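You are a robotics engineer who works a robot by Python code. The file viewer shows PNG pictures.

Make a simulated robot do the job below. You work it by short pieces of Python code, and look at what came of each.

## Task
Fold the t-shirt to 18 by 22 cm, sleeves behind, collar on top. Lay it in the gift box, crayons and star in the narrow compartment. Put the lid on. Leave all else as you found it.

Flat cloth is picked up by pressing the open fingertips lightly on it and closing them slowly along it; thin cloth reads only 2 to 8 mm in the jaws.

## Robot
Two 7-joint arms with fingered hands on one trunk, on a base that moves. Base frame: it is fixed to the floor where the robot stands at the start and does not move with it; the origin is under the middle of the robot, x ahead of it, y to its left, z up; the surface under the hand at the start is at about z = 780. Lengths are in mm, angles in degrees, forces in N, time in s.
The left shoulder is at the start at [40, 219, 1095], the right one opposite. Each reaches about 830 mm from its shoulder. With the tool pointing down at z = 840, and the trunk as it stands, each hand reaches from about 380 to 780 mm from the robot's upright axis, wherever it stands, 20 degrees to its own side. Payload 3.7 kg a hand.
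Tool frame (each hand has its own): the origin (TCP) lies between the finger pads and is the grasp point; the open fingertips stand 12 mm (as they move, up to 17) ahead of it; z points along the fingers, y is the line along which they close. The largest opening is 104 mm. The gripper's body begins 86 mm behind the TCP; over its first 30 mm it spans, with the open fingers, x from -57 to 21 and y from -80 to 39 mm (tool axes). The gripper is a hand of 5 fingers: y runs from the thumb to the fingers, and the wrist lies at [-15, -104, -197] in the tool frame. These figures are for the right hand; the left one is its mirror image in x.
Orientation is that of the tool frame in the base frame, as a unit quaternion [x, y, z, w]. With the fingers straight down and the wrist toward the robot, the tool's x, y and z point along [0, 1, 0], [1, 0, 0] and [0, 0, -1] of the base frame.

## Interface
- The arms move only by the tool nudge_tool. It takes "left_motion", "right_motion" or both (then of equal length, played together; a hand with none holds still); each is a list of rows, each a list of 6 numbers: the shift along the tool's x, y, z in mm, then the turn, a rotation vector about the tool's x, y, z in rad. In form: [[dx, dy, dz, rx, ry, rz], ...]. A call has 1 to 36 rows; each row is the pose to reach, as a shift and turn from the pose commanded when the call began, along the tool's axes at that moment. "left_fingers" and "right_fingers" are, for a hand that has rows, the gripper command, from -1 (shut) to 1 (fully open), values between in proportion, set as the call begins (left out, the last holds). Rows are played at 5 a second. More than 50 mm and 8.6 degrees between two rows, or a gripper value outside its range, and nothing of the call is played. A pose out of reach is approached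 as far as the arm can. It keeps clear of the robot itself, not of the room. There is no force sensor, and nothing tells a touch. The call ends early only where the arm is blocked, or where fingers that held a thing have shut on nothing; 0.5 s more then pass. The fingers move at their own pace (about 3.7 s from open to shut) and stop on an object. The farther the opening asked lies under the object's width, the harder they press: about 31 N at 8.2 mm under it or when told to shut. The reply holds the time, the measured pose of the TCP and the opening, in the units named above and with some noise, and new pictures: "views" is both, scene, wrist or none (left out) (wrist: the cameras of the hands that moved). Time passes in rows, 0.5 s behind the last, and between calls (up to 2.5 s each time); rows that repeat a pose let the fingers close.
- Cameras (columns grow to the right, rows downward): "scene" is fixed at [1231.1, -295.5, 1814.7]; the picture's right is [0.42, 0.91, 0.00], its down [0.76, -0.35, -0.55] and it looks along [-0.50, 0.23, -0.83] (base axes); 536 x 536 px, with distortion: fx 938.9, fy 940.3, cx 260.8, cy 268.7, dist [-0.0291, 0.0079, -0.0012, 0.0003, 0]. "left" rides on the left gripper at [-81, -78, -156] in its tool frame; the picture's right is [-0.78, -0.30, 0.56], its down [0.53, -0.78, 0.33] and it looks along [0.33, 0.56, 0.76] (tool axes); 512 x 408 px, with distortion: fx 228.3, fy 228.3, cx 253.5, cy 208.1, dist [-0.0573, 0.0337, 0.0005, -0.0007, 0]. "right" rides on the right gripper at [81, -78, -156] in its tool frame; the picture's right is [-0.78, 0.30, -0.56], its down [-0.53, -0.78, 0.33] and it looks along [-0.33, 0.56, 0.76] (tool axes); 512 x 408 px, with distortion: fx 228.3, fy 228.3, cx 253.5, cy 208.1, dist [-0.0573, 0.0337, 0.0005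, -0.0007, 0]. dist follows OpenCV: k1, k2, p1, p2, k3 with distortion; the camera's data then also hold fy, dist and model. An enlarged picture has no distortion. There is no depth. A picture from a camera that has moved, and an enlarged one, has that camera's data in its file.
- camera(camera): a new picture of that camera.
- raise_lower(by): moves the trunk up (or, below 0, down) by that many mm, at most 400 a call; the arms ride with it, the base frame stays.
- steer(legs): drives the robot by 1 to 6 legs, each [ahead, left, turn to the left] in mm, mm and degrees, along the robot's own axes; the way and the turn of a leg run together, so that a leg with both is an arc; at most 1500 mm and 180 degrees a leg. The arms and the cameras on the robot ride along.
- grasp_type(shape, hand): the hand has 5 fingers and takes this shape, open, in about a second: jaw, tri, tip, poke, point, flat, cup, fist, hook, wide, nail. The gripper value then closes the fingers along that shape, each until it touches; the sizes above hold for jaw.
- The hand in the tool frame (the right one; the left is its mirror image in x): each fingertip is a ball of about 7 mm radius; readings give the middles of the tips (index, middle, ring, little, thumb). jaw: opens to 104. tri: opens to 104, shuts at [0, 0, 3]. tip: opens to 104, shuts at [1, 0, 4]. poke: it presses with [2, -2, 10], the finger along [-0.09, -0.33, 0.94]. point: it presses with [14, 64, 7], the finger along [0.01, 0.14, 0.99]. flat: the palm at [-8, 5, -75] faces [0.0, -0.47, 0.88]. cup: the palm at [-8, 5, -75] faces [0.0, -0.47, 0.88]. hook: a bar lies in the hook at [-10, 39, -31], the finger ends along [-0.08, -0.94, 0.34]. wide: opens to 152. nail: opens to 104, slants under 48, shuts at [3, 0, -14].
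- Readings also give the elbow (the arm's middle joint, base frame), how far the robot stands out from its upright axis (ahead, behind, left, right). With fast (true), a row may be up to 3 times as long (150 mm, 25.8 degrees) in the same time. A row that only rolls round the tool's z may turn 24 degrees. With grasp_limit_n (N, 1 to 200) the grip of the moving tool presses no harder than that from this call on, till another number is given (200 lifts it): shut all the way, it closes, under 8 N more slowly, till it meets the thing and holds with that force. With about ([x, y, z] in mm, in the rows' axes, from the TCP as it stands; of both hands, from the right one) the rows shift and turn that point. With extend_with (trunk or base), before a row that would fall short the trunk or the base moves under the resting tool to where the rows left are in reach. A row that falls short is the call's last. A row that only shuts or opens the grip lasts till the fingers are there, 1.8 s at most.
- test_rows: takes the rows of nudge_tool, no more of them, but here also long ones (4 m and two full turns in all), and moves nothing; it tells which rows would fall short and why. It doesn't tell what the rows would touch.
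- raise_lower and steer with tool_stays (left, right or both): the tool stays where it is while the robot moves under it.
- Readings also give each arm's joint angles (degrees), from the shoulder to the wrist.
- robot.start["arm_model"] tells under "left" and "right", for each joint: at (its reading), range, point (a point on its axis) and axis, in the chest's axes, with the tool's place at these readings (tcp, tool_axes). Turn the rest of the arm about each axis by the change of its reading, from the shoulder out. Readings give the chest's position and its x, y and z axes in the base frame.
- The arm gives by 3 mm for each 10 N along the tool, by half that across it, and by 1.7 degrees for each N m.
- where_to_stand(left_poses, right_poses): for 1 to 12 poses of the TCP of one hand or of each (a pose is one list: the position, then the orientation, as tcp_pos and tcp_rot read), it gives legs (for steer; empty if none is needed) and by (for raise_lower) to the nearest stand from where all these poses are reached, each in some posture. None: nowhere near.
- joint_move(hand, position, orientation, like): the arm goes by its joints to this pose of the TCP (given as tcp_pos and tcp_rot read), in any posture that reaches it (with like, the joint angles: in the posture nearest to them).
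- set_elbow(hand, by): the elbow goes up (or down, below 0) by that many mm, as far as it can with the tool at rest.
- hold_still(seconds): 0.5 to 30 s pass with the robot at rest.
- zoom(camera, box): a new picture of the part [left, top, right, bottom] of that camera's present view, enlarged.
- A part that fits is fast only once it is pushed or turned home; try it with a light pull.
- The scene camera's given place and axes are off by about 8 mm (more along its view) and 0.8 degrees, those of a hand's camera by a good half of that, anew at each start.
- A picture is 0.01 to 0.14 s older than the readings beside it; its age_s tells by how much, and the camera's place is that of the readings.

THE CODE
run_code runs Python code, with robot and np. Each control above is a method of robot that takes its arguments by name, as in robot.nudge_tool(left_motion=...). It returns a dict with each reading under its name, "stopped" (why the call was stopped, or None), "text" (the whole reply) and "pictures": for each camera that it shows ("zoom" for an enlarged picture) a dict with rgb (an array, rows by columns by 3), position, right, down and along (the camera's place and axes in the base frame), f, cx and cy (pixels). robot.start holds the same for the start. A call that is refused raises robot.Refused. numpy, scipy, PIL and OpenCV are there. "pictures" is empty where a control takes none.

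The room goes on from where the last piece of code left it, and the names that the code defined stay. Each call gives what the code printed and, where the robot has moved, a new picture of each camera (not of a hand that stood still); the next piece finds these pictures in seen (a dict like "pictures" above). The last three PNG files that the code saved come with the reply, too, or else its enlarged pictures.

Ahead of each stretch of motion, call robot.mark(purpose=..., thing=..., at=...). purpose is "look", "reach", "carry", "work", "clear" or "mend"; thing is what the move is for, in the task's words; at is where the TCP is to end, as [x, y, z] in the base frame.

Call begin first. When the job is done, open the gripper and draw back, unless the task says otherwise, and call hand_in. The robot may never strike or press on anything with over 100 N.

Request:
begin()

```text
The code runs in /workdir/runs/start0.
t: 0.0
left_tcp_pos: [548.8, 142.2, 1019.9]
left_tcp_rot: [0.706, 0.708, -0.001, -0.005]
left_grip_width: 103.6
left_shape: jaw
left_fingertips: [[-6.6, 57.4, 2.8], [10.2, 58.5, 4.4], [27.7, 60.3, 0.1], [43.2, 56.8, -18.9], [-0.1, -59.1, 1.8]]
left_joint angles: [79.7, 30.6, -51.5, 99.0, 51.7, -103.5, 49.9]
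left_elbow: [319.0, 367.1, 1057.0]
right_tcp_pos: [496.2, -309.4, 1017.9]
right_tcp_rot: [0.707, 0.707, 0.0, -0.005]
right_grip_width: 103.6
right_shape: jaw
right_fingertips: [[6.3, 57.6, 3.2], [-11.4, 59.3, 3.6], [-28.2, 59.2, 0.2], [-43.2, 56.6, -18.8], [-0.1, -59.2, 1.7]]
right_joint angles: [70.7, 59.4, -40.3, 109.4, -114.2, 95.9, -142.9]
right_elbow: [208.0, -485.0, 1053.0]
trunk travel left (down, up): [-332.0, 139.0]
robot x, y, heading: [-2.4, -0.7, 0.0]
stands out: [630.0, 380.0, 440.0, 560.0]
chest position: [2.3, -0.9, 1094.5]
chest axes: [[1.0, 0.0, -0.0021], [0.0, 1.0, 0.0008], [0.0021, -0.0008, 1.0]]
at 0 s; pictures: scene, right, left
```

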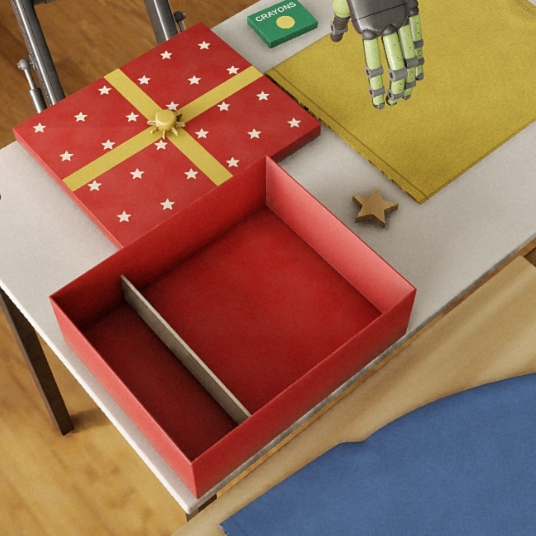

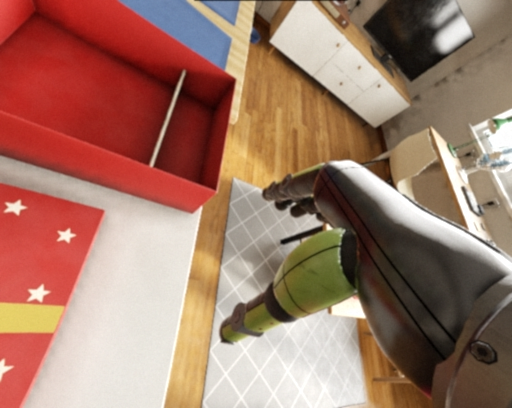

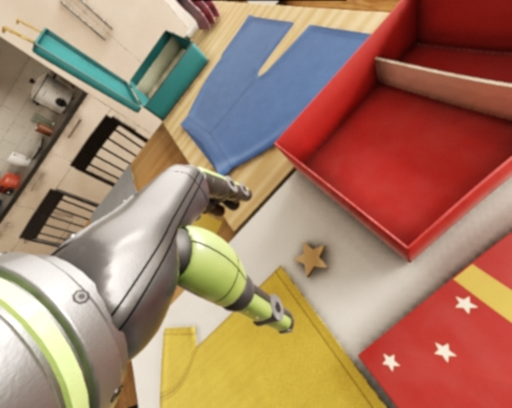

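```python
import numpy as np, cv2, json
from PIL import Image
from scipy.spatial.transform import Rotation as Rot
print(robot.start.keys())
for k,v in robot.start['pictures'].items():
    print(k,{a:(b if a!='rgb' else b.shape) for a,b in v.items()})
print(robot.start['arm_model'])
for k in ['scene','left','right']:
    im=Image.fromarray(robot.start['pictures'][k]['rgb'])
    im.resize((im.width*2,im.height*2),Image.LANCZOS).save(f'{k}_0.png')
```

```text
dict_keys(['stopped', 'text', 't', 'left_tcp_pos', 'left_tcp_rot', 'left_grip_width', 'left_shape', 'left_fingertips', 'left_joint angles', 'left_elbow', 'right_tcp_pos', 'right_tcp_rot', 'right_grip_width', 'right_shape', 'right_fingertips', 'right_joint angles', 'right_elbow', 'trunk travel left (down, up)', 'robot x, y, heading', 'stands out', 'chest position', 'chest axes', 'pictures', 'arm_model'])
scene {'position': array([1231.1, -295.5, 1814.7]), 'right': array([0.4195, 0.9077, 0.    ]), 'down': array([ 0.7568, -0.3498, -0.5522]), 'along': array([-0.5013,  0.2317, -0.8337]), 'f': 938.9, 'cx': 260.8, 'cy': 268.7, 'fy': 940.3, 'dist': array([-0.0291,  0.0079, -0.0012,  0.0003,  0.    ]), 'model': 'radial', 'age_s': 0.069, 'rgb': (536, 536, 3)}
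right {'position': array([ 419.7, -230.4, 1175.3]), 'right': array([ 0.3   , -0.7798,  0.5496]), 'down': array([-0.7788, -0.5329, -0.3309]), 'along': array([ 0.5509, -0.3288, -0.7671]), 'f': 228.3, 'cx': 253.5, 'cy': 208.1, 'fy': 228.3, 'dist': array([-0.0573,  0.0337,  0.0005, -0.0007,  0.    ]), 'model': 'radial', 'age_s': 0.071, 'rgb': (408, 512, 3)}
left {'position': array([ 473.5,   60.4, 1174.9]), 'right': array([-0.2991, -0.7744, -0.5575]), 'down': array([-0.7807,  0.5346, -0.3237]), 'along': array([ 0.5487,  0.3384, -0.7644]), 'f': 228.3, 'cx': 253.5, 'cy': 208.1, 'fy': 228.3, 'dist': array([-0.0573,  0.0337,  0.0005, -0.0007,  0.    ]), 'model': 'radial', 'age_s': 0.082, 'rgb': (408, 512, 3)}
{'left': {'at': [79.67, 30.64, -51.46, 99.05, 51.75, -103.52, 49.86], 'range': [[-66.0, 170.0], [-23.0, 147.0], [-147.0, 147.0], [2.0, 144.0], [-164.0, 164.0], [-115.0, 115.0], [-172.0, 172.0]], 'point': [[37.7, 151.5, 0.5], [37.7, 220.1, 0.5], [118.3, 268.5, -14.1], [316.4, 368.2, -37.2], [368.7, 306.4, 14.0], [441.0, 158.2, 125.6], [474.0, 158.4, 81.5]], 'axis': [[0.0, -1.0, 0.0008], [0.1773, 0.0008, 0.9842], [-0.8468, -0.5095, 0.153], [0.1738, -0.5368, -0.8256], [-0.3633, 0.7443, -0.5604], [-0.6112, -0.6444, -0.4596], [-0.5988, -0.0033, 0.8009]], 'slides': [False, False, False, False, False, False, False], 'tcp': [544.8, 144.0, -72.1], 'tool_axes': [[-0.0017, 1.0, 0.0029], [1.0, 0.0017, -0.0038], [-0.0038, 0.0029, -1.0]]}, 'right': {'at': [70.73, 59.36, -40.34, 109.39, -114.17, 95.93, -142.88], 'range': [[-66.0, 170.0], [-23.0, 147.0], [-147.0, 147.0], [2.0, 144.0], [-164.0, 164.0], [-115.0, 115.0], [-172.0, 172.0]], 'point': [[37.7, -149.7, 0.8], [37.7, -218.2, 0.9], [83.5, -300.1, -15.0], [205.9, -484.6, -41.2], [273.8, -442.6, 11.8], [387.8, -323.7, 123.7], [420.8, -323.5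, 79.7]], 'axis': [[0.0, -1.0, 0.0008], [-0.3281, -0.0008, -0.9446], [0.4814, -0.8605, -0.1665], [-0.4071, -0.3878, 0.827], [0.5724, 0.5973, 0.5618], [-0.4827, 0.7993, -0.358], [0.6002, 0.0042, -0.7999]], 'slides': [False, False, False, False, False, False, False], 'tcp': [491.8, -307.7, -73.7], 'tool_axes': [[0.0001, 1.0, 0.0053], [1.0, 0.0, -0.0021], [-0.0021, 0.0053, -1.0]]}}
at 0 s; pictures: scene_0.png, left_0.png, right_0.png
```

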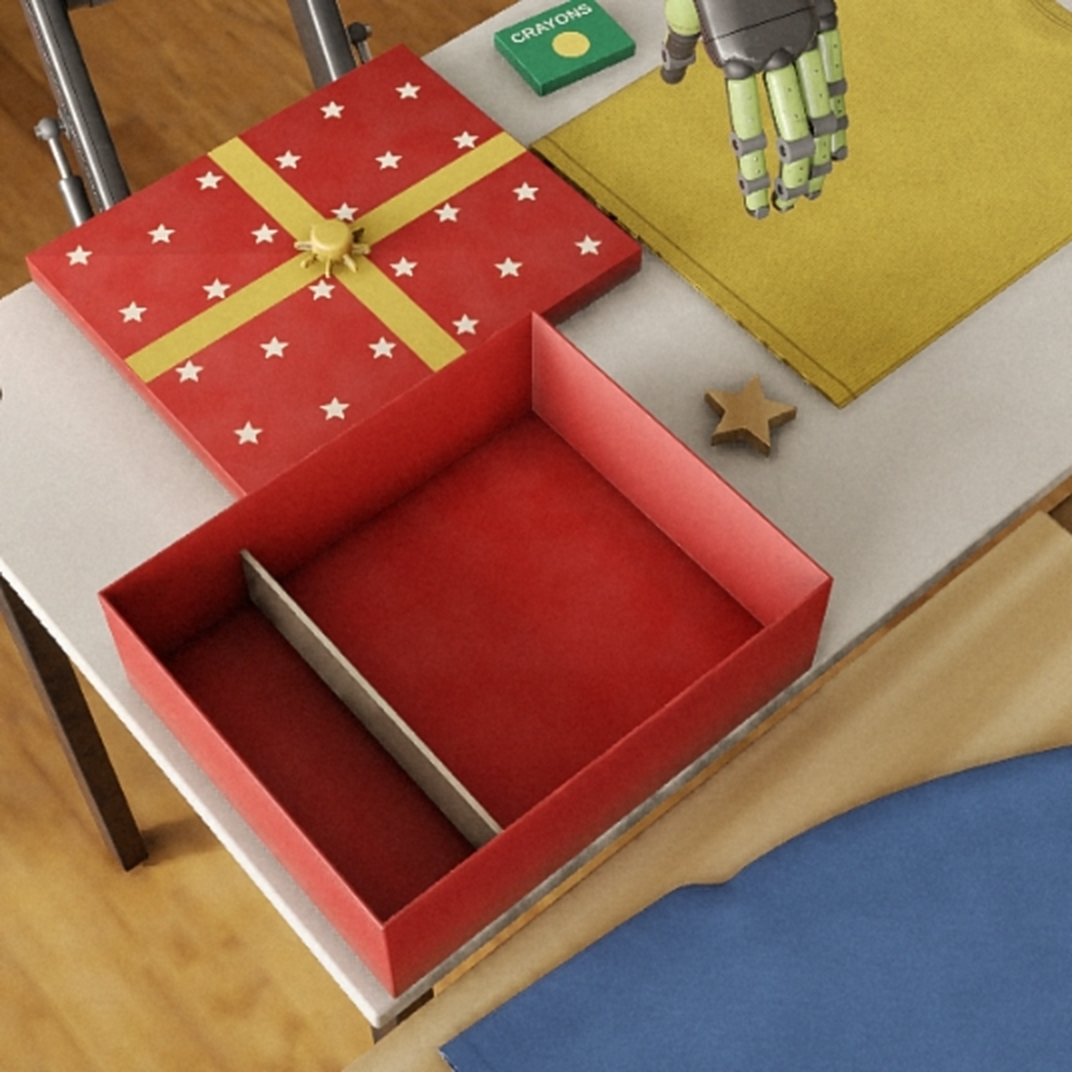

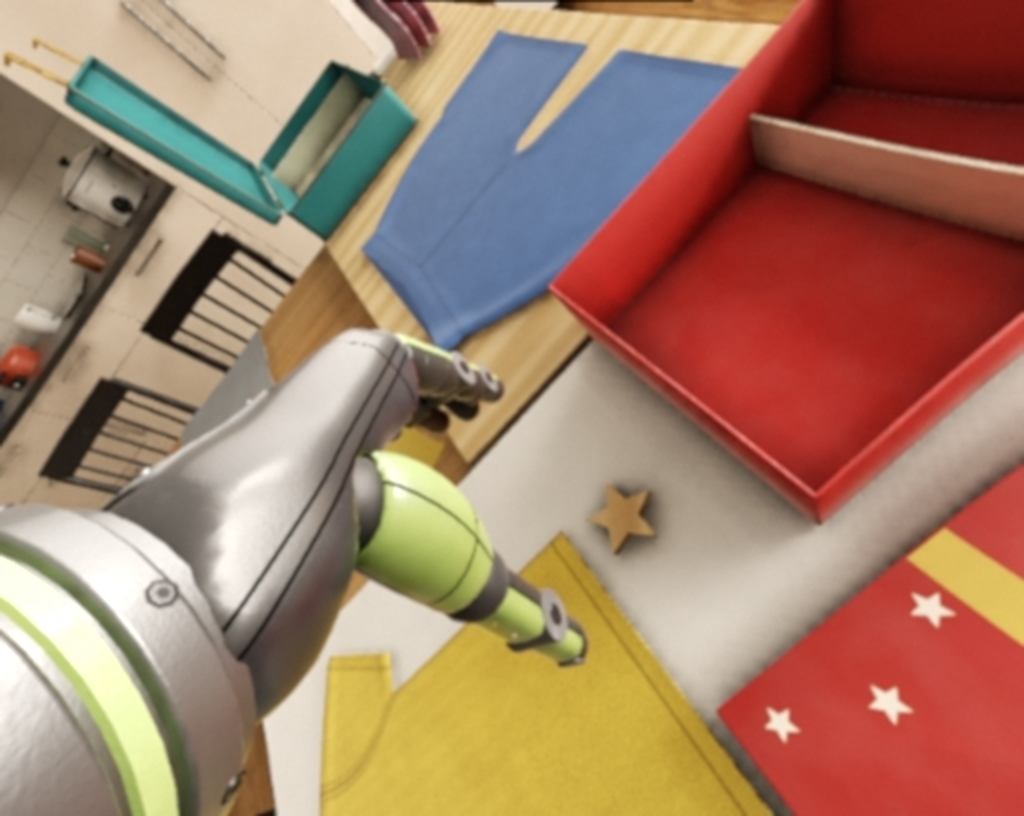

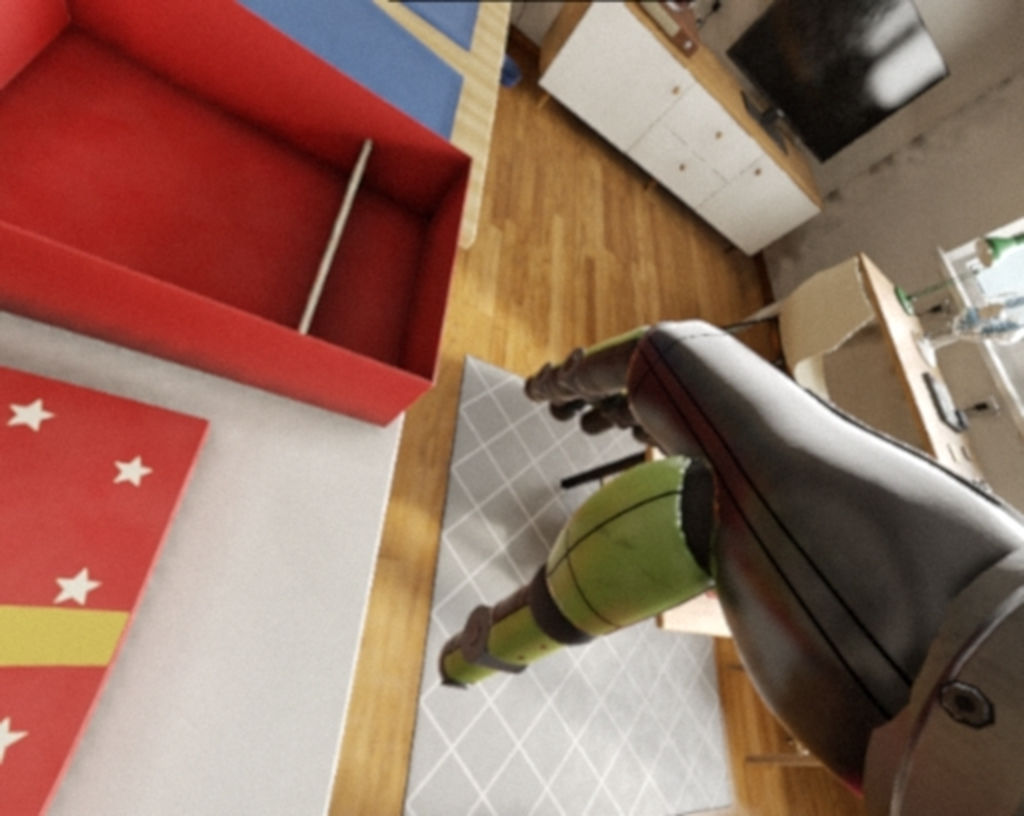

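```python
def cam_R(p): return np.array([p['right'],p['down'],p['along']],float)
def K_of(p): return np.array([[p['f'],0,p['cx']],[0,p.get('fy',p['f']),p['cy']],[0,0,1.]])
def dist_of(p):
    d=p.get('dist',None)
    return np.zeros(5) if d is None else np.array(d,float)
def proj(p,P):
    P=np.atleast_2d(np.array(P,float))
    c=(P-np.array(p['position']))@cam_R(p).T
    z=c[:,2]; x=c[:,0]/z; y=c[:,1]/z
    k1,k2,p1,p2,k3=dist_of(p)
    r2=x*x+y*y
    f=1+k1*r2+k2*r2**2+k3*r2**3
    xd=x*f+2*p1*x*y+p2*(r2+2*x*x); yd=y*f+p1*(r2+2*y*y)+2*p2*x*y
    uv=np.stack([p['f']*xd+p['cx'],p.get('fy',p['f'])*yd+p['cy']],1)
    uv[z<=1]=-1e4
    return uv
def ray(p,uv):
    u=np.array(uv,float).reshape(-1,1,2)
    n=cv2.undistortPointsIter(u,K_of(p),dist_of(p),None,None,(cv2.TERM_CRITERIA_COUNT|cv2.TERM_CRITERIA_EPS,50,1e-9)).reshape(-1,2)
    d=np.c_[n,np.ones(len(n))]@cam_R(p)
    return d/np.linalg.norm(d,axis=1)[:,None]
def onz(p,uv,z):
    d=ray(p,uv); o=np.array(p['position'],float)
    t=(z-o[2])/d[:,2]
    r=o+d*t[:,None]
    return r[0] if len(r)==1 else r
def tri(obs):
    A=np.zeros((3,3));b=np.zeros(3)
    for p,uv in obs:
        d=ray(p,uv)[0];o=np.array(p['position'],float)
        M=np.eye(3)-np.outer(d,d);A+=M;b+=M@o
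    X=np.linalg.solve(A,b)
    res=[np.linalg.norm(np.cross(X-np.array(p['position']),ray(p,uv)[0])) for p,uv in obs]
    return X.round(1),np.round(res,1)
def ortho(p,z=780,xr=(250,950),yr=(-400,700),s=1.0,grid=50,name=None):
    # picture: up=+x, left=+y
    xs=np.arange(xr[1],xr[0],-1/s); ys=np.arange(yr[1],yr[0],-1/s)
    X,Y=np.meshgrid(xs,ys,indexing='ij')
    uv=proj(p,np.c_[X.ravel(),Y.ravel(),np.full(X.size,z)]).astype(np.float32)
    img=cv2.remap(np.ascontiguousarray(p['rgb']),uv[:,0].reshape(X.shape),uv[:,1].reshape(X.shape),cv2.INTER_CUBIC)
    raw=img.copy()
    if grid:
        ov=img.copy()
        for x in range(int(np.ceil(xr[0]/grid))*grid,int(xr[1])+1,grid):
            r=int(round((xr[1]-x)*s)); cv2.line(ov,(0,r),(img.shape[1],r),(0,255,255),1)
        for y in range(int(np.ceil(yr[0]/grid))*grid,int(yr[1])+1,grid):
            c=int(round((yr[1]-y)*s)); cv2.line(ov,(c,0),(c,img.shape[0]),(0,255,255),1)
        img=cv2.addWeighted(ov,0.35,img,0.65,0)
        for x in range(int(np.ceil(xr[0]/grid))*grid,int(xr[1])+1,grid):
            r=int(round((xr[1]-x)*s)); cv2.putText(img,str(x),(2,r-2),cv2.FONT_HERSHEY_SIMPLEX,0.4,(0,0,255),1)
        for y in range(int(np.ceil(yr[0]/grid))*grid,int(yr[1])+1,grid):
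            c=int(round((yr[1]-y)*s)); cv2.putText(img,str(y),(c+2,12),cv2.FONT_HERSHEY_SIMPLEX,0.4,(0,0,255),1)
    if name: Image.fromarray(img).save(name)
    return raw
P0=robot.start['pictures']
ortho(P0['scene'],name='o_scene.png');ortho(P0['left'],name='o_left.png');ortho(P0['right'],name='o_right.png')
S,L,R=P0['scene'],P0['left'],P0['right']
h=lambda u,v:((u-0.5)/2,(v-0.5)/2)
print('box rim near-left',tri([(S,h(533,313)),(L,h(817,497))]))
print('box rim far-left',tri([(S,h(832,579)),(L,h(552,287))]))
print('box rim near-right',tri([(S,h(101,595)),(R,h(432,383))]))
print('box rim far-right',tri([(S,h(385,923)),(R,h(470,158))]))
print('hem far',tri([(S,h(842,407)),(L,h(562,533))]))
print('lid far-left',tri([(S,h(640,245)),(L,h(720,711))]))
print('star',tri([(S,h(752,411)),(L,h(624,517))]))
print('div far top',tri([(S,h(500,830)),(L,h(753,117))]))
```

```text
box rim near-left (array([521.5,  38.1, 891.5]), array([1.9, 1.9]))
box rim far-left (array([773.8, 109.9, 883.8]), array([5.7, 5.7]))
box rim near-right (array([ 609.6, -280.8,  892.6]), array([3.9, 3.9]))
box rim far-right (array([ 864.1, -207.6,  891.9]), array([3.2, 3.2]))
hem far (array([608. , 229.2, 786.2]), array([5.8, 5.8]))
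lid far-left (array([443.7, 155.8, 822.1]), array([4.2, 4.2]))
star (array([590.9, 166.1, 796.9]), array([6.2, 6.2]))
div far top (array([ 823.1, -116.5,  845.2]), array([3.7, 3.7]))
at 0 s; pictures: o_scene.png, o_left.png, o_right.png
```

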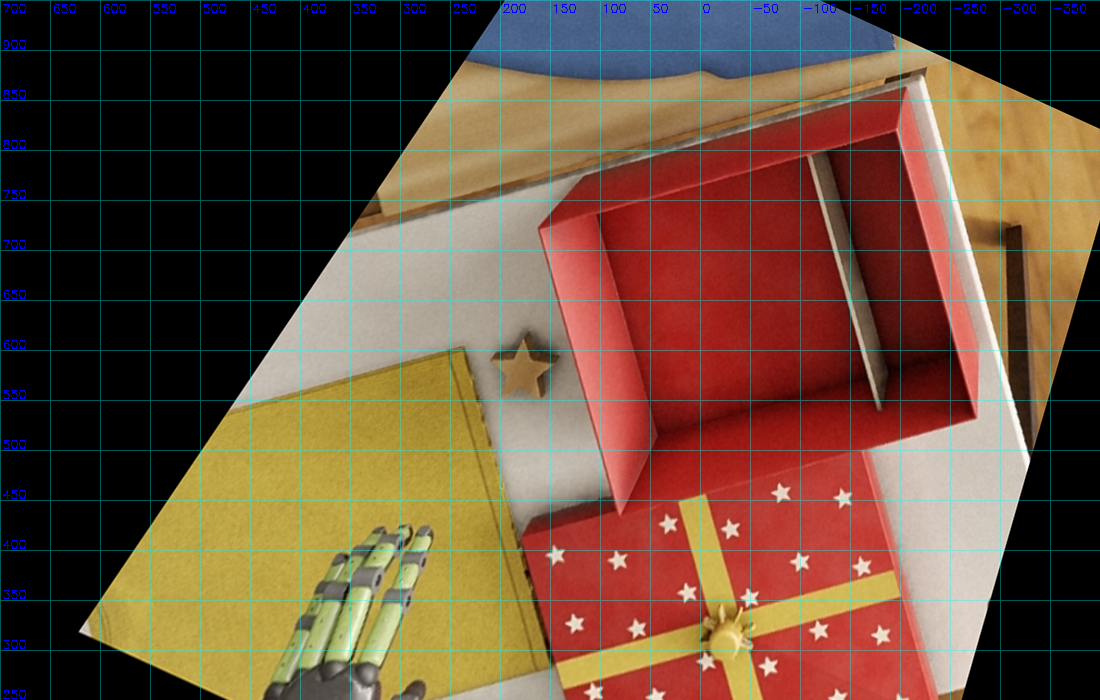

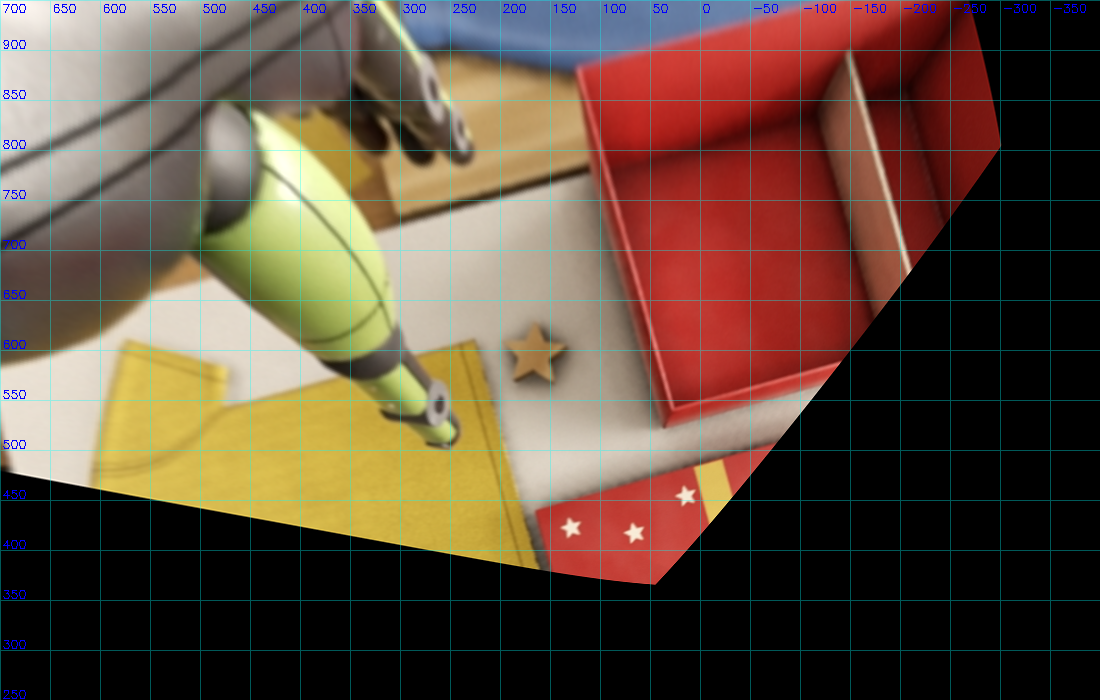

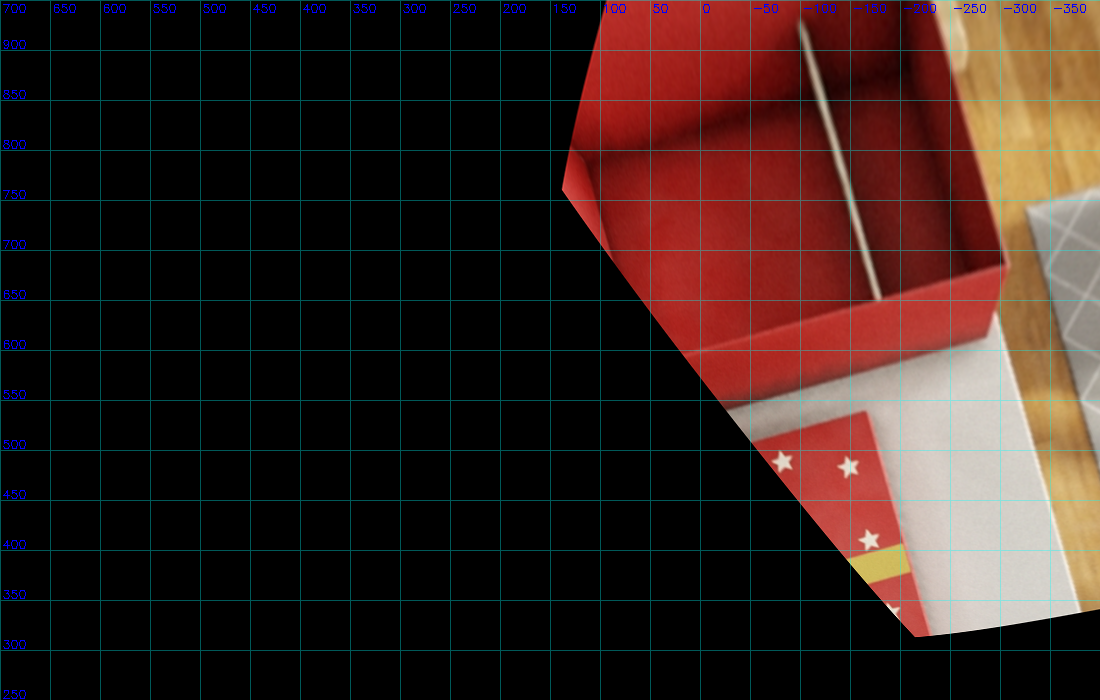

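```python
TH=np.radians(15.3)
U=np.array([np.cos(TH),np.sin(TH),0]);V=np.array([-np.sin(TH),np.cos(TH),0]);Z=np.array([0,0,1.])
MT=np.c_[U,V,Z]
def T2B(p): return np.array(p,float)@MT.T
def B2T(p): return np.array(p,float)@MT
def orthoT(p,z=780,xr=(150,900),yr=(-500,750),s=1.0,grid=50,name=None):
    q=dict(p); q['position']=B2T(p['position'])
    for k in ['right','down','along']: q[k]=B2T(p[k])
    return ortho(q,z,xr,yr,s,grid,name)
orthoT(S,name='o_scene.png');orthoT(L,name='o_left.png')
z=robot.zoom(camera='scene',box=[230,0,536,230])['pictures']['zoom']
print({a:(b if a!='rgb' else b.shape) for a,b in z.items()})
Image.fromarray(z['rgb']).save('z.png')
```

```text
{'position': array([1231.1, -295.5, 1814.7]), 'right': array([0.4195, 0.9077, 0.    ]), 'down': array([ 0.7568, -0.3498, -0.5522]), 'along': array([-0.5013,  0.2317, -0.8337]), 'f': 1638.9, 'cx': 53.7, 'cy': 487.4, 'age_s': 0.069, 'rgb': (536, 536, 3)}
at 0 s; pictures: o_scene.png, o_left.png, z.png
```

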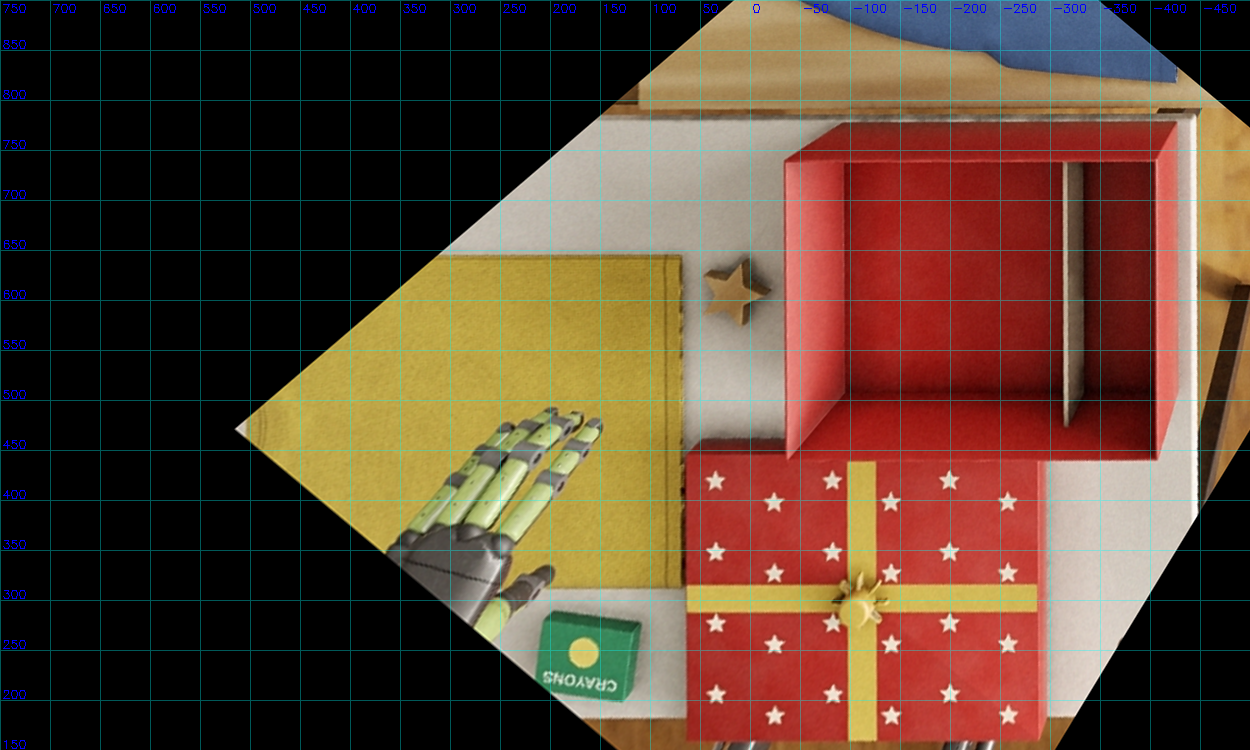

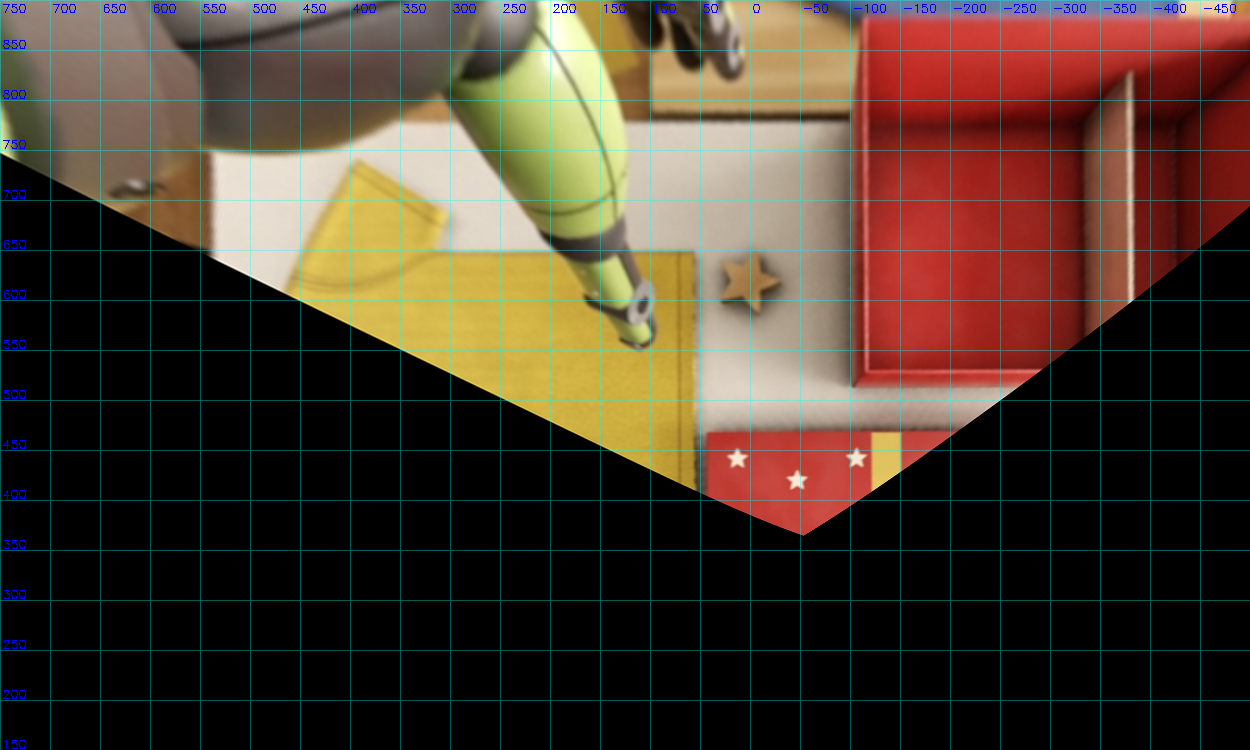

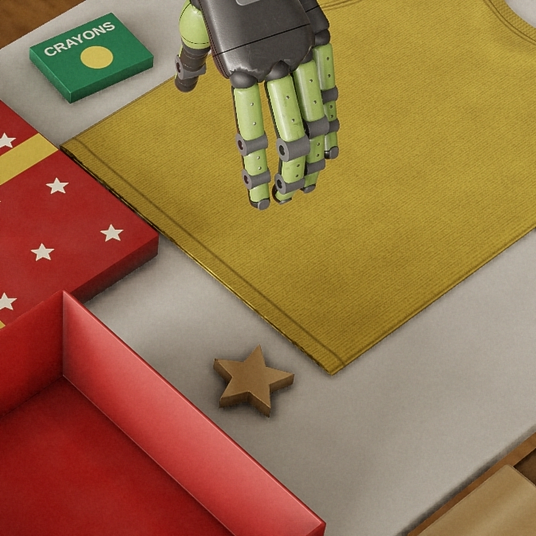

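```python
import time
def zoom(cam,box,name,up=1):
    z=robot.zoom(camera=cam,box=box)['pictures']['zoom']
    im=Image.fromarray(z['rgb'])
    if up!=1: im=im.resize((int(im.width*up),int(im.height*up)),Image.LANCZOS)
    im.save(name); return z
z1=zoom('scene',[446,0,536,90],'z1.png',1.5)
z2=zoom('scene',[0,0,210,210],'z2.png',1.5)
z3=zoom('scene',[120,75,210,165],'z3.png',1.5)
```

```text
at 0 s; pictures: z1.png, z2.png, z3.png
```

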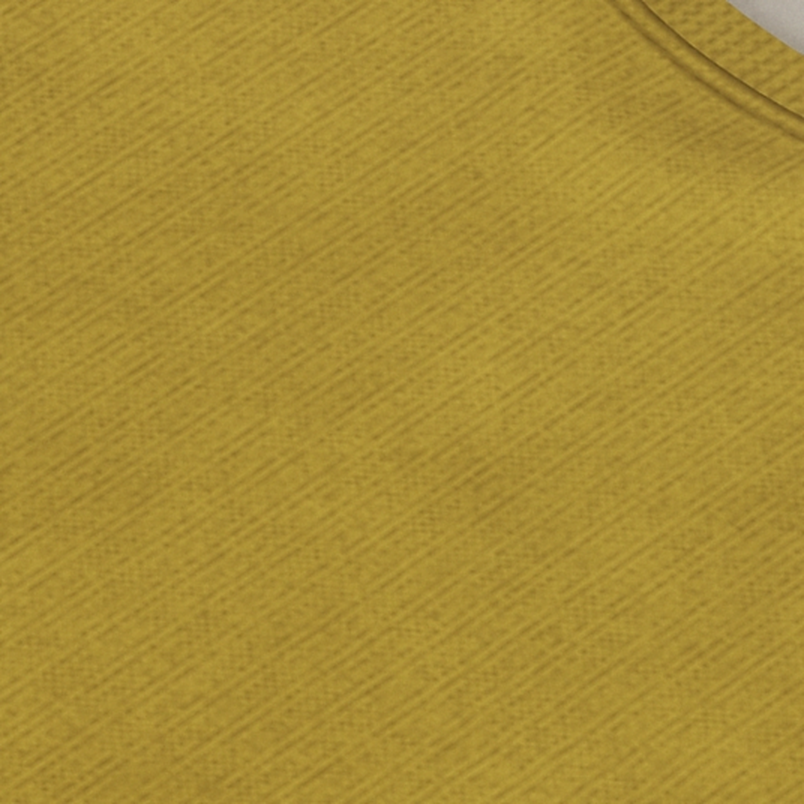

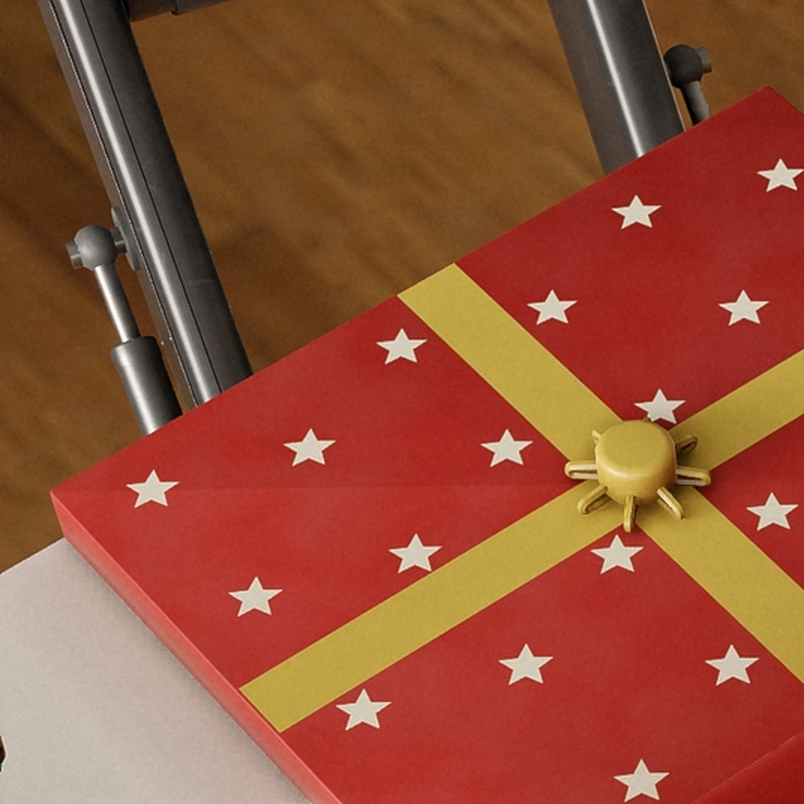

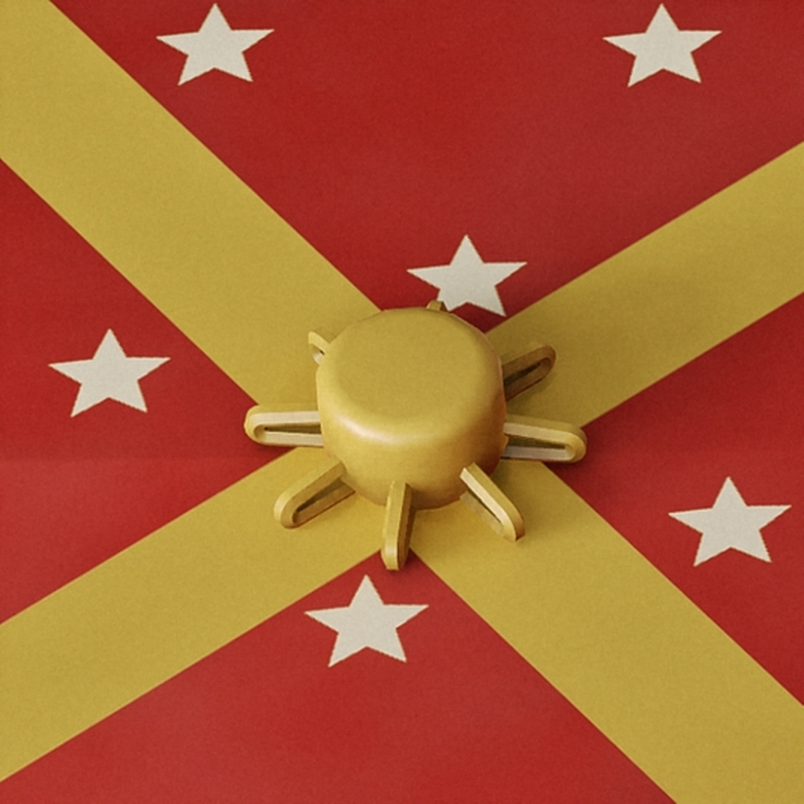

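```python
from scipy.optimize import least_squares
AM=robot.start['arm_model']
def fk(hand,q,full=False):
    m=AM[hand]; Rr=np.eye(3); t=np.zeros(3); pts=[]
    for i in range(7):
        a=np.array(m['axis'][i]);a=a/np.linalg.norm(a);p=np.array(m['point'][i])
        pts.append(Rr@p+t)
        Ri=Rot.from_rotvec(a*np.radians(q[i]-m['at'][i])).as_matrix()
        t=t+Rr@(p-Ri@p); Rr=Rr@Ri
    P=Rr@np.array(m['tcp'])+t; A=Rr@np.array(m['tool_axes']).T
    return (P,A,np.array(pts)) if full else (P,A)
def ik(hand,P,A,q0=None,margin=3):
    m=AM[hand]; q0=np.array(m['at'] if q0 is None else q0,float)
    lo=np.array(m['range'])[:,0]+margin; hi=np.array(m['range'])[:,1]-margin
    def f(q):
        p,a=fk(hand,q)
        return np.r_[p-P,300*Rot.from_matrix(a@A.T).as_rotvec(),0.004*(q-q0)]
    r=least_squares(f,np.clip(q0,lo+.01,hi-.01),bounds=(lo,hi),max_nfev=60)
    e=f(r.x)
    return r.x,np.linalg.norm(e[:6])
def ori(yaw=0,tilt=0,roll=0):
    """table-frame tool axes (columns). yaw: y axis from +u toward +v. tilt>0: fingers point toward tool +y. roll>0: fingers point toward tool +x"""
    A0=np.array([[0,1,0],[1,0,0],[0,0,-1.]]).T
    return Rot.from_euler('z',yaw,degrees=True).as_matrix()@A0@Rot.from_euler('x',-tilt,degrees=True).as_matrix()@Rot.from_euler('y',roll,degrees=True).as_matrix()
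print(ori(0,30).round(2))
def chk(stand,poses,cz=1094.5,verbose=True):
    out=[];last={}
    Rz=Rot.from_euler('z',stand[2],degrees=True).as_matrix()
    for name,hand,p,o in poses:
        P=Rz.T@(np.array(p,float)-np.array([stand[0],stand[1],0]))-np.array([4.7,0,cz]); A=Rz.T@ori(*o)
        q,e=ik(hand,P,A,last.get(hand)); last[hand]=q
        el=fk(hand,q,True)[2][3]
        if verbose: print(f'{name:12s}{hand:6s} err {e:5.1f}',q.round(0),'elbow z',round(el[2]+cz))
        out.append(e)
    return out
poses=[('far pick','right',(620,108,793),(0,0)),('far put','right',(510,108,805),(0,35)),
('far pick','left',(690,360,793),(-32,0)),('far put','left',(445,360,805),(25,35)),
('near pick','right',(338,108,793),(0,0)),('near put','right',(448,108,805),(0,-30)),
('near pick','left',(268,360,793),(32,0)),('near put','left',(513,360,805),(-25,-30)),
('col pick','right',(410,460,793),(90,0)),('col put','right',(410,100,810),(90,35)),
('col pick','left',(545,460,793),(-90,0)),('col put','left',(545,100,810),(-90,-35))]
for st,cz in [((-60,230,0),1094.5),((-100,230,0),1094.5),((-60,230,0),1180)]:
    print(st,cz);chk(st,poses,cz)
```

```text
[[ 0.    0.87  0.5 ]
 [ 1.    0.    0.  ]
 [ 0.    0.5  -0.87]]
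(-60, 230, 0) 1094.5
far pick    right  err   0.0 [  66.   17.  -63.   60. -143.   65. -140.] elbow z 979
far put     right  err  45.1 [ 106.   12. -144.  107. -161.   73.  -43.] elbow z 1166
far pick    left   err  20.8 [ 78.   1. -55.   8.  75. -48. -35.] elbow z 1041
far put     left   err   0.0 [  43.   26.  -76.  113.  -25. -105.   88.] elbow z 885
near pick   right  err   0.0 [ 115.   23. -144.  132. -144.   60.  -50.] elbow z 1207
near put    right  err   0.0 [ 107.   21. -131.   82.  -73.   55. -127.] elbow z 1171
near pick   left   err   0.0 [  79.   30. -107.  139.   44. -112.  140.] elbow z 1036
near put    left   err   0.0 [ 85.  19. -94.  58.  87. -76.  14.] elbow z 1065
col pick    right  err  71.6 [  98.  -11. -123.   77.  -90.   19. -169.] elbow z 1127
col put     right  err   0.0 [  98.   40. -144.   80. -153.  -57. -133.] elbow z 1117
col pick    left   err   0.0 [ 75.  25. -70.  31. 109. -83. -90.] elbow z 1023
col put     left   err  71.7 [ 84. -20. -90.  25.  86. -76. -46.] elbow z 1063
(-100, 230, 0) 1094.5
far pick    right  err   0.0 [  71.    9.  -61.   39. -140.   57. -149.] elbow z 1000
far put     right  err  42.3 [ 105.   12. -144.   98. -161.   65.  -45.] elbow z 1160
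far pick    left   err  54.4 [ 78.   1. -56.   8.  75. -45. -35.] elbow z 1041
far put     left   err   0.0 [ 27.  16. -51. 106. -38. -89.  69.] elbow z 826
near pick   right  err   0.0 [ 115.   23. -144.  125. -141.   54.  -56.] elbow z 1209
near put    right  err   0.0 [ 104.   16. -132.   69.  -66.   56. -137.] elbow z 1160
near pick   left   err   0.0 [   4.   -7.  -28.  132.  -39. -112.   36.] elbow z 783
near put    left   err   0.0 [ 66.  -7.  -3.  35.   2. -95. -17.] elbow z 987
col pick    right  err  92.0 [  98.  -12. -125.   74.  -90.   16. -169.] elbow z 1127
col put     right  err   0.0 [  95.   34. -144.   68. -150.  -64. -130.] elbow z 1106
col pick    left   err  20.4 [  77.   12.  -23.    8.   62.  -88. -101.] elbow z 1043
col put     left   err  96.6 [ 84. -20. -90.  21.  87. -73. -50.] elbow z 1064
(-60, 230, 0) 1180
far pick    right  err   0.0 [  61.   13.  -66.   49. -145.   53. -139.] elbow z 1036
far put     right  err  92.1 [  10.   18.  -16.   94. -161.   28. -169.] elbow z 886
far pick    left   err  38.3 [ 71.   1. -63.   8.  84. -39. -39.] elbow z 1084
far put     left   err   0.0 [  -2.   -8.  -23.  101.  114.   55. -119.] elbow z 867
near pick   right  err   0.0 [  67.   42. -106.  123. -161.   77.  -82.] elbow z 1078
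near put    right  err   0.0 [  69.   27.  -85.   76. -113.   77. -129.] elbow z 1079
near pick   left   err   0.0 [ -19.  -14.  -23.  129.  135.   86. -143.] elbow z 884
near put    left   err 120.1 [  70.  -16.    1.    5.  161.   72. -169.] elbow z 1096
col pick    right  err  69.8 [  91.  -17. -135.   69.  -90.    9. -169.] elbow z 1171
col put     right  err   0.0 [  85.   34. -144.   68. -148.  -62. -141.] elbow z 1141
col pick    left   err   6.0 [  71.   14.  -88.    8.  127.  -79. -107.] elbow z 1083
col put     left   err  81.5 [ 75. -20. -90.  23.  81. -69. -47.] elbow z 1105
at 0 s; pictures: none, as the robot has not moved
```

```python
print('leg foot',B2T(onz(S,(66,432),0)).round(), 'leg top?',B2T(onz(S,(8,295),450)).round())
rng=np.random.default_rng(0)
def ik_best(hand,P,A,branch,n=6,q0=None):
    m=AM[hand]; R_=np.array(m['range']); lo=R_[:,0].copy(); hi=R_[:,1].copy()
    if branch>0: lo[5]=8
    else: hi[5]=-8
    def f(q):
        p,a=fk(hand,q)
        mg=np.minimum(q-lo,hi-q)
        return np.r_[p-P,300*Rot.from_matrix(a@A.T).as_rotvec(),0.02*np.maximum(0,35-mg)]
    best=None
    for i in range(n):
        if i==0 and q0 is not None: s=np.clip(q0,lo+1,hi-1)
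        else:
            s=np.array([70,30,-60,80,-120 if branch>0 else 60,70*branch,-140 if branch>0 else 40])+(rng.normal(0,25,7) if i>1 else 0)
            s=np.clip(s,lo+1,hi-1)
        r=least_squares(f,s,bounds=(lo,hi),max_nfev=40)
        if best is None or r.cost<best.cost: best=r
        if r.cost<0.05: break
    q=best.x
    return q,np.linalg.norm(f(q)[:6]),np.minimum(q-lo,hi-q).min()
def chk(stand,poses,cz=1094.5,br={'left':[-1],'right':[1,-1]},n=3):
    Rz=Rot.from_euler('z',stand[2],degrees=True).as_matrix()
    for name,hand,p,o in poses:
        P=Rz.T@(np.array(p,float)-np.array([stand[0],stand[1],0]))-np.array([4.7,0,cz]); A=Rz.T@ori(*o)
        s=f'{name:10s}{hand:6s}'
        for b in br[hand]:
            q,e,mg=ik_best(hand,P,A,b,n)
            el=fk(hand,q,True)[2][3]
            s+=f' | e{e:4.0f} m{mg:3.0f} {q.round(0).astype(int).tolist()} ez{el[2]+cz:.0f}'
        print(s)
t0=time.time()
far=[('far pick','right',(620,108,793),(0,0)),('far put','right',(510,108,805),(0,30)),
('far pick','left',(690,360,793),(-32,0)),('far put','left',(445,360,805),(15,30))]
near=[('near pick','right',(338,108,793),(0,0)),('near put','right',(448,108,805),(0,-25)),
('near pick','left',(268,360,793),(32,0)),('near put','left',(513,360,805),(-15,-25))]
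for cz in [1094.5,1150]:
    print(cz);chk((0,170,0),far,cz); chk((-120,170,0),near,cz)
print(time.time()-t0)
```

```text
leg foot [ 240. -409.    0.] leg top? [ 180. -394.  450.]
1094.5
far pick  right  | e   0 m 28 [75, 20, -87, 76, -136, 66, -115] ez1021 | e   0 m 40 [63, 17, -67, 76, 33, -74, 54] ez965
far put   right  | e   0 m  0 [105, 7, -144, 116, -164, 81, -36] ez1160 | e   0 m 28 [40, 29, -70, 116, -16, -81, 74] ez881
far pick  left   | e   0 m 44 [69, 23, -62, 46, 73, -55, -18] ez998
far put   left   | e   0 m 12 [28, 45, -64, 132, -22, -92, 81] ez889
near pick right  | e   0 m 23 [83, 30, -103, 116, -141, 79, -84] ez1055 | e   0 m 28 [70, 31, -89, 116, 34, -86, 86] ez1001
near put  right  | e   0 m 35 [79, 15, -84, 64, -110, 80, -130] ez1040 | e   0 m 35 [79, 15, -84, 64, 70, -80, 49] ez1040
near pick left   | e   0 m 11 [89, 44, -114, 133, 42, -95, 128] ez1081
near put  left   | e   0 m 36 [76, 16, -68, 40, 66, -79, 5] ez1029
1150
far pick  right  | e   0 m 25 [71, 18, -90, 71, -139, 60, -113] ez1053 | e   0 m 39 [58, 16, -68, 71, 28, -68, 55] ez995
far put   right  | e  12 m  0 [97, 3, -147, 109, -164, 82, -33] ez1175 | e   0 m 35 [39, 29, -76, 109, -21, -76, 82] ez930
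far pick  left   | e   0 m 36 [64, 19, -56, 38, 71, -50, -25] ez1027
far put   left   | e   0 m 19 [24, 44, -67, 125, -29, -86, 87] ez933
near pick right  | e   0 m 19 [84, 26, -116, 111, -145, 71, -75] ez1115 | e   0 m 33 [64, 31, -91, 111, 26, -81, 87] ez1025
near put  right  | e   0 m 35 [69, 13, -75, 60, -121, 80, -134] ez1044 | e   0 m 35 [69, 13, -75, 60, 59, -80, 46] ez1044
near pick left   | e   0 m 16 [81, 42, -117, 128, 33, -92, 130] ez1103
near put  left   | e   0 m 31 [71, 13, -63, 33, 61, -74, 2] ez1057
1.5992226600646973
at 0 s; pictures: none, as the robot has not moved
```

```python
ST={'r':robot.start}
PICS=[dict(P0)]
def pose(hand,r=None):
    r=r or ST['r']
    return B2T(r[hand+'_tcp_pos']), MT.T@Rot.from_quat(r[hand+'_tcp_rot']).as_matrix()
def ytr(A):
    A0=ori(); M=A@A0.T   # = Rz(yaw) A0 Rx(-tilt) Ry(roll) A0^T
    e=Rot.from_matrix(M).as_euler('ZYX',degrees=True)
    return np.array([e[0],-e[1],e[2]])
def status(r=None):
    r=r or ST['r']
    b=r['robot x, y, heading']; bt=B2T([b[0],b[1],0])
    print('t',r['t'],'stopped',r['stopped'],'| base',bt[:2].round(1),round(b[2]-15.3,2),'chest z',r['chest position'][2],'out',r['stands out'])
    for h in ['left','right']:
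        p,A=pose(h,r); print(' ',h,p.round(1),ytr(A).round(1),'w',r[h+'_grip_width'],'q',np.round(r[h+'_joint angles']).astype(int).tolist(),'elb',B2T(r[h+'_elbow']).round())
def upd(r):
    if 'left_tcp_pos' in r: ST['r']=r
    return r
def leg_to(u,v,hd):
    b=ST['r']['robot x, y, heading']; D=T2B([u,v,0])[:2]-np.array(b[:2]); dth=hd+15.3-b[2]
    a=np.radians(b[2]+dth/2); c,s=np.cos(a),np.sin(a); k=np.sinc(np.radians(dth)/2/np.pi)
    return [float((c*D[0]+s*D[1])/k),float((-s*D[0]+c*D[1])/k),float(dth)]
print(ytr(ori(20,30,10)))
lg=leg_to(-5,170,0); print(lg)
robot.mark(purpose='reach',thing='t-shirt',at=T2B([546,313,1020]).tolist())
r=upd(robot.steer(legs=[lg])); status(); print(r['text'][:300])
def snap(cams=('scene','left','right')):
    d={c:robot.camera(camera=c)['pictures'][c] for c in cams}
    for c in cams:
        if c!='scene': d[c]['tool']=pose(c)
    PICS.append(d); return d
P1=snap()
orthoT(P1['left'],name='o_left.png');orthoT(P1['right'],name='o_right.png')
```

```text
[20. 30. 10.]
[-25.18907610445507, 168.69640677422515, 15.3]
t 2.1 stopped None | base [ -1. 168.] 0.2 chest z 1094.6 out [630.0, 380.0, 440.0, 560.0]
  left [ 546.6  312.  1019.5] [-0.  -0.5  0.3] w 103.6 q [80, 31, -52, 99, 52, -104, 50] elb [ 317.  536. 1057.]
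  right [ 493.2 -139.4 1017.6] [-0.1 -0.4  0.4] w 103.6 q [71, 59, -40, 109, -114, 96, -143] elb [ 205. -315. 1052.]
t: 2.1
left_tcp_pos: [444.9, 445.2, 1019.5]
left_tcp_rot: [0.607, 0.795, -0.002, -0.005]
left_grip_width: 103.6
left_shape: jaw
left_fingertips: [[-6.6, 57.4, 2.8], [10.2, 58.5, 4.4], [27.7, 60.3, 0.1], [43.2, 56.8, -18.9], [-0.1, -59.1, 1.8]]
left_joint angles: [79.7, 30.6, -51.5, 99.0, 51.7, -103.
at 2 s; pictures: scene, right, left, o_left.png, o_right.png
```

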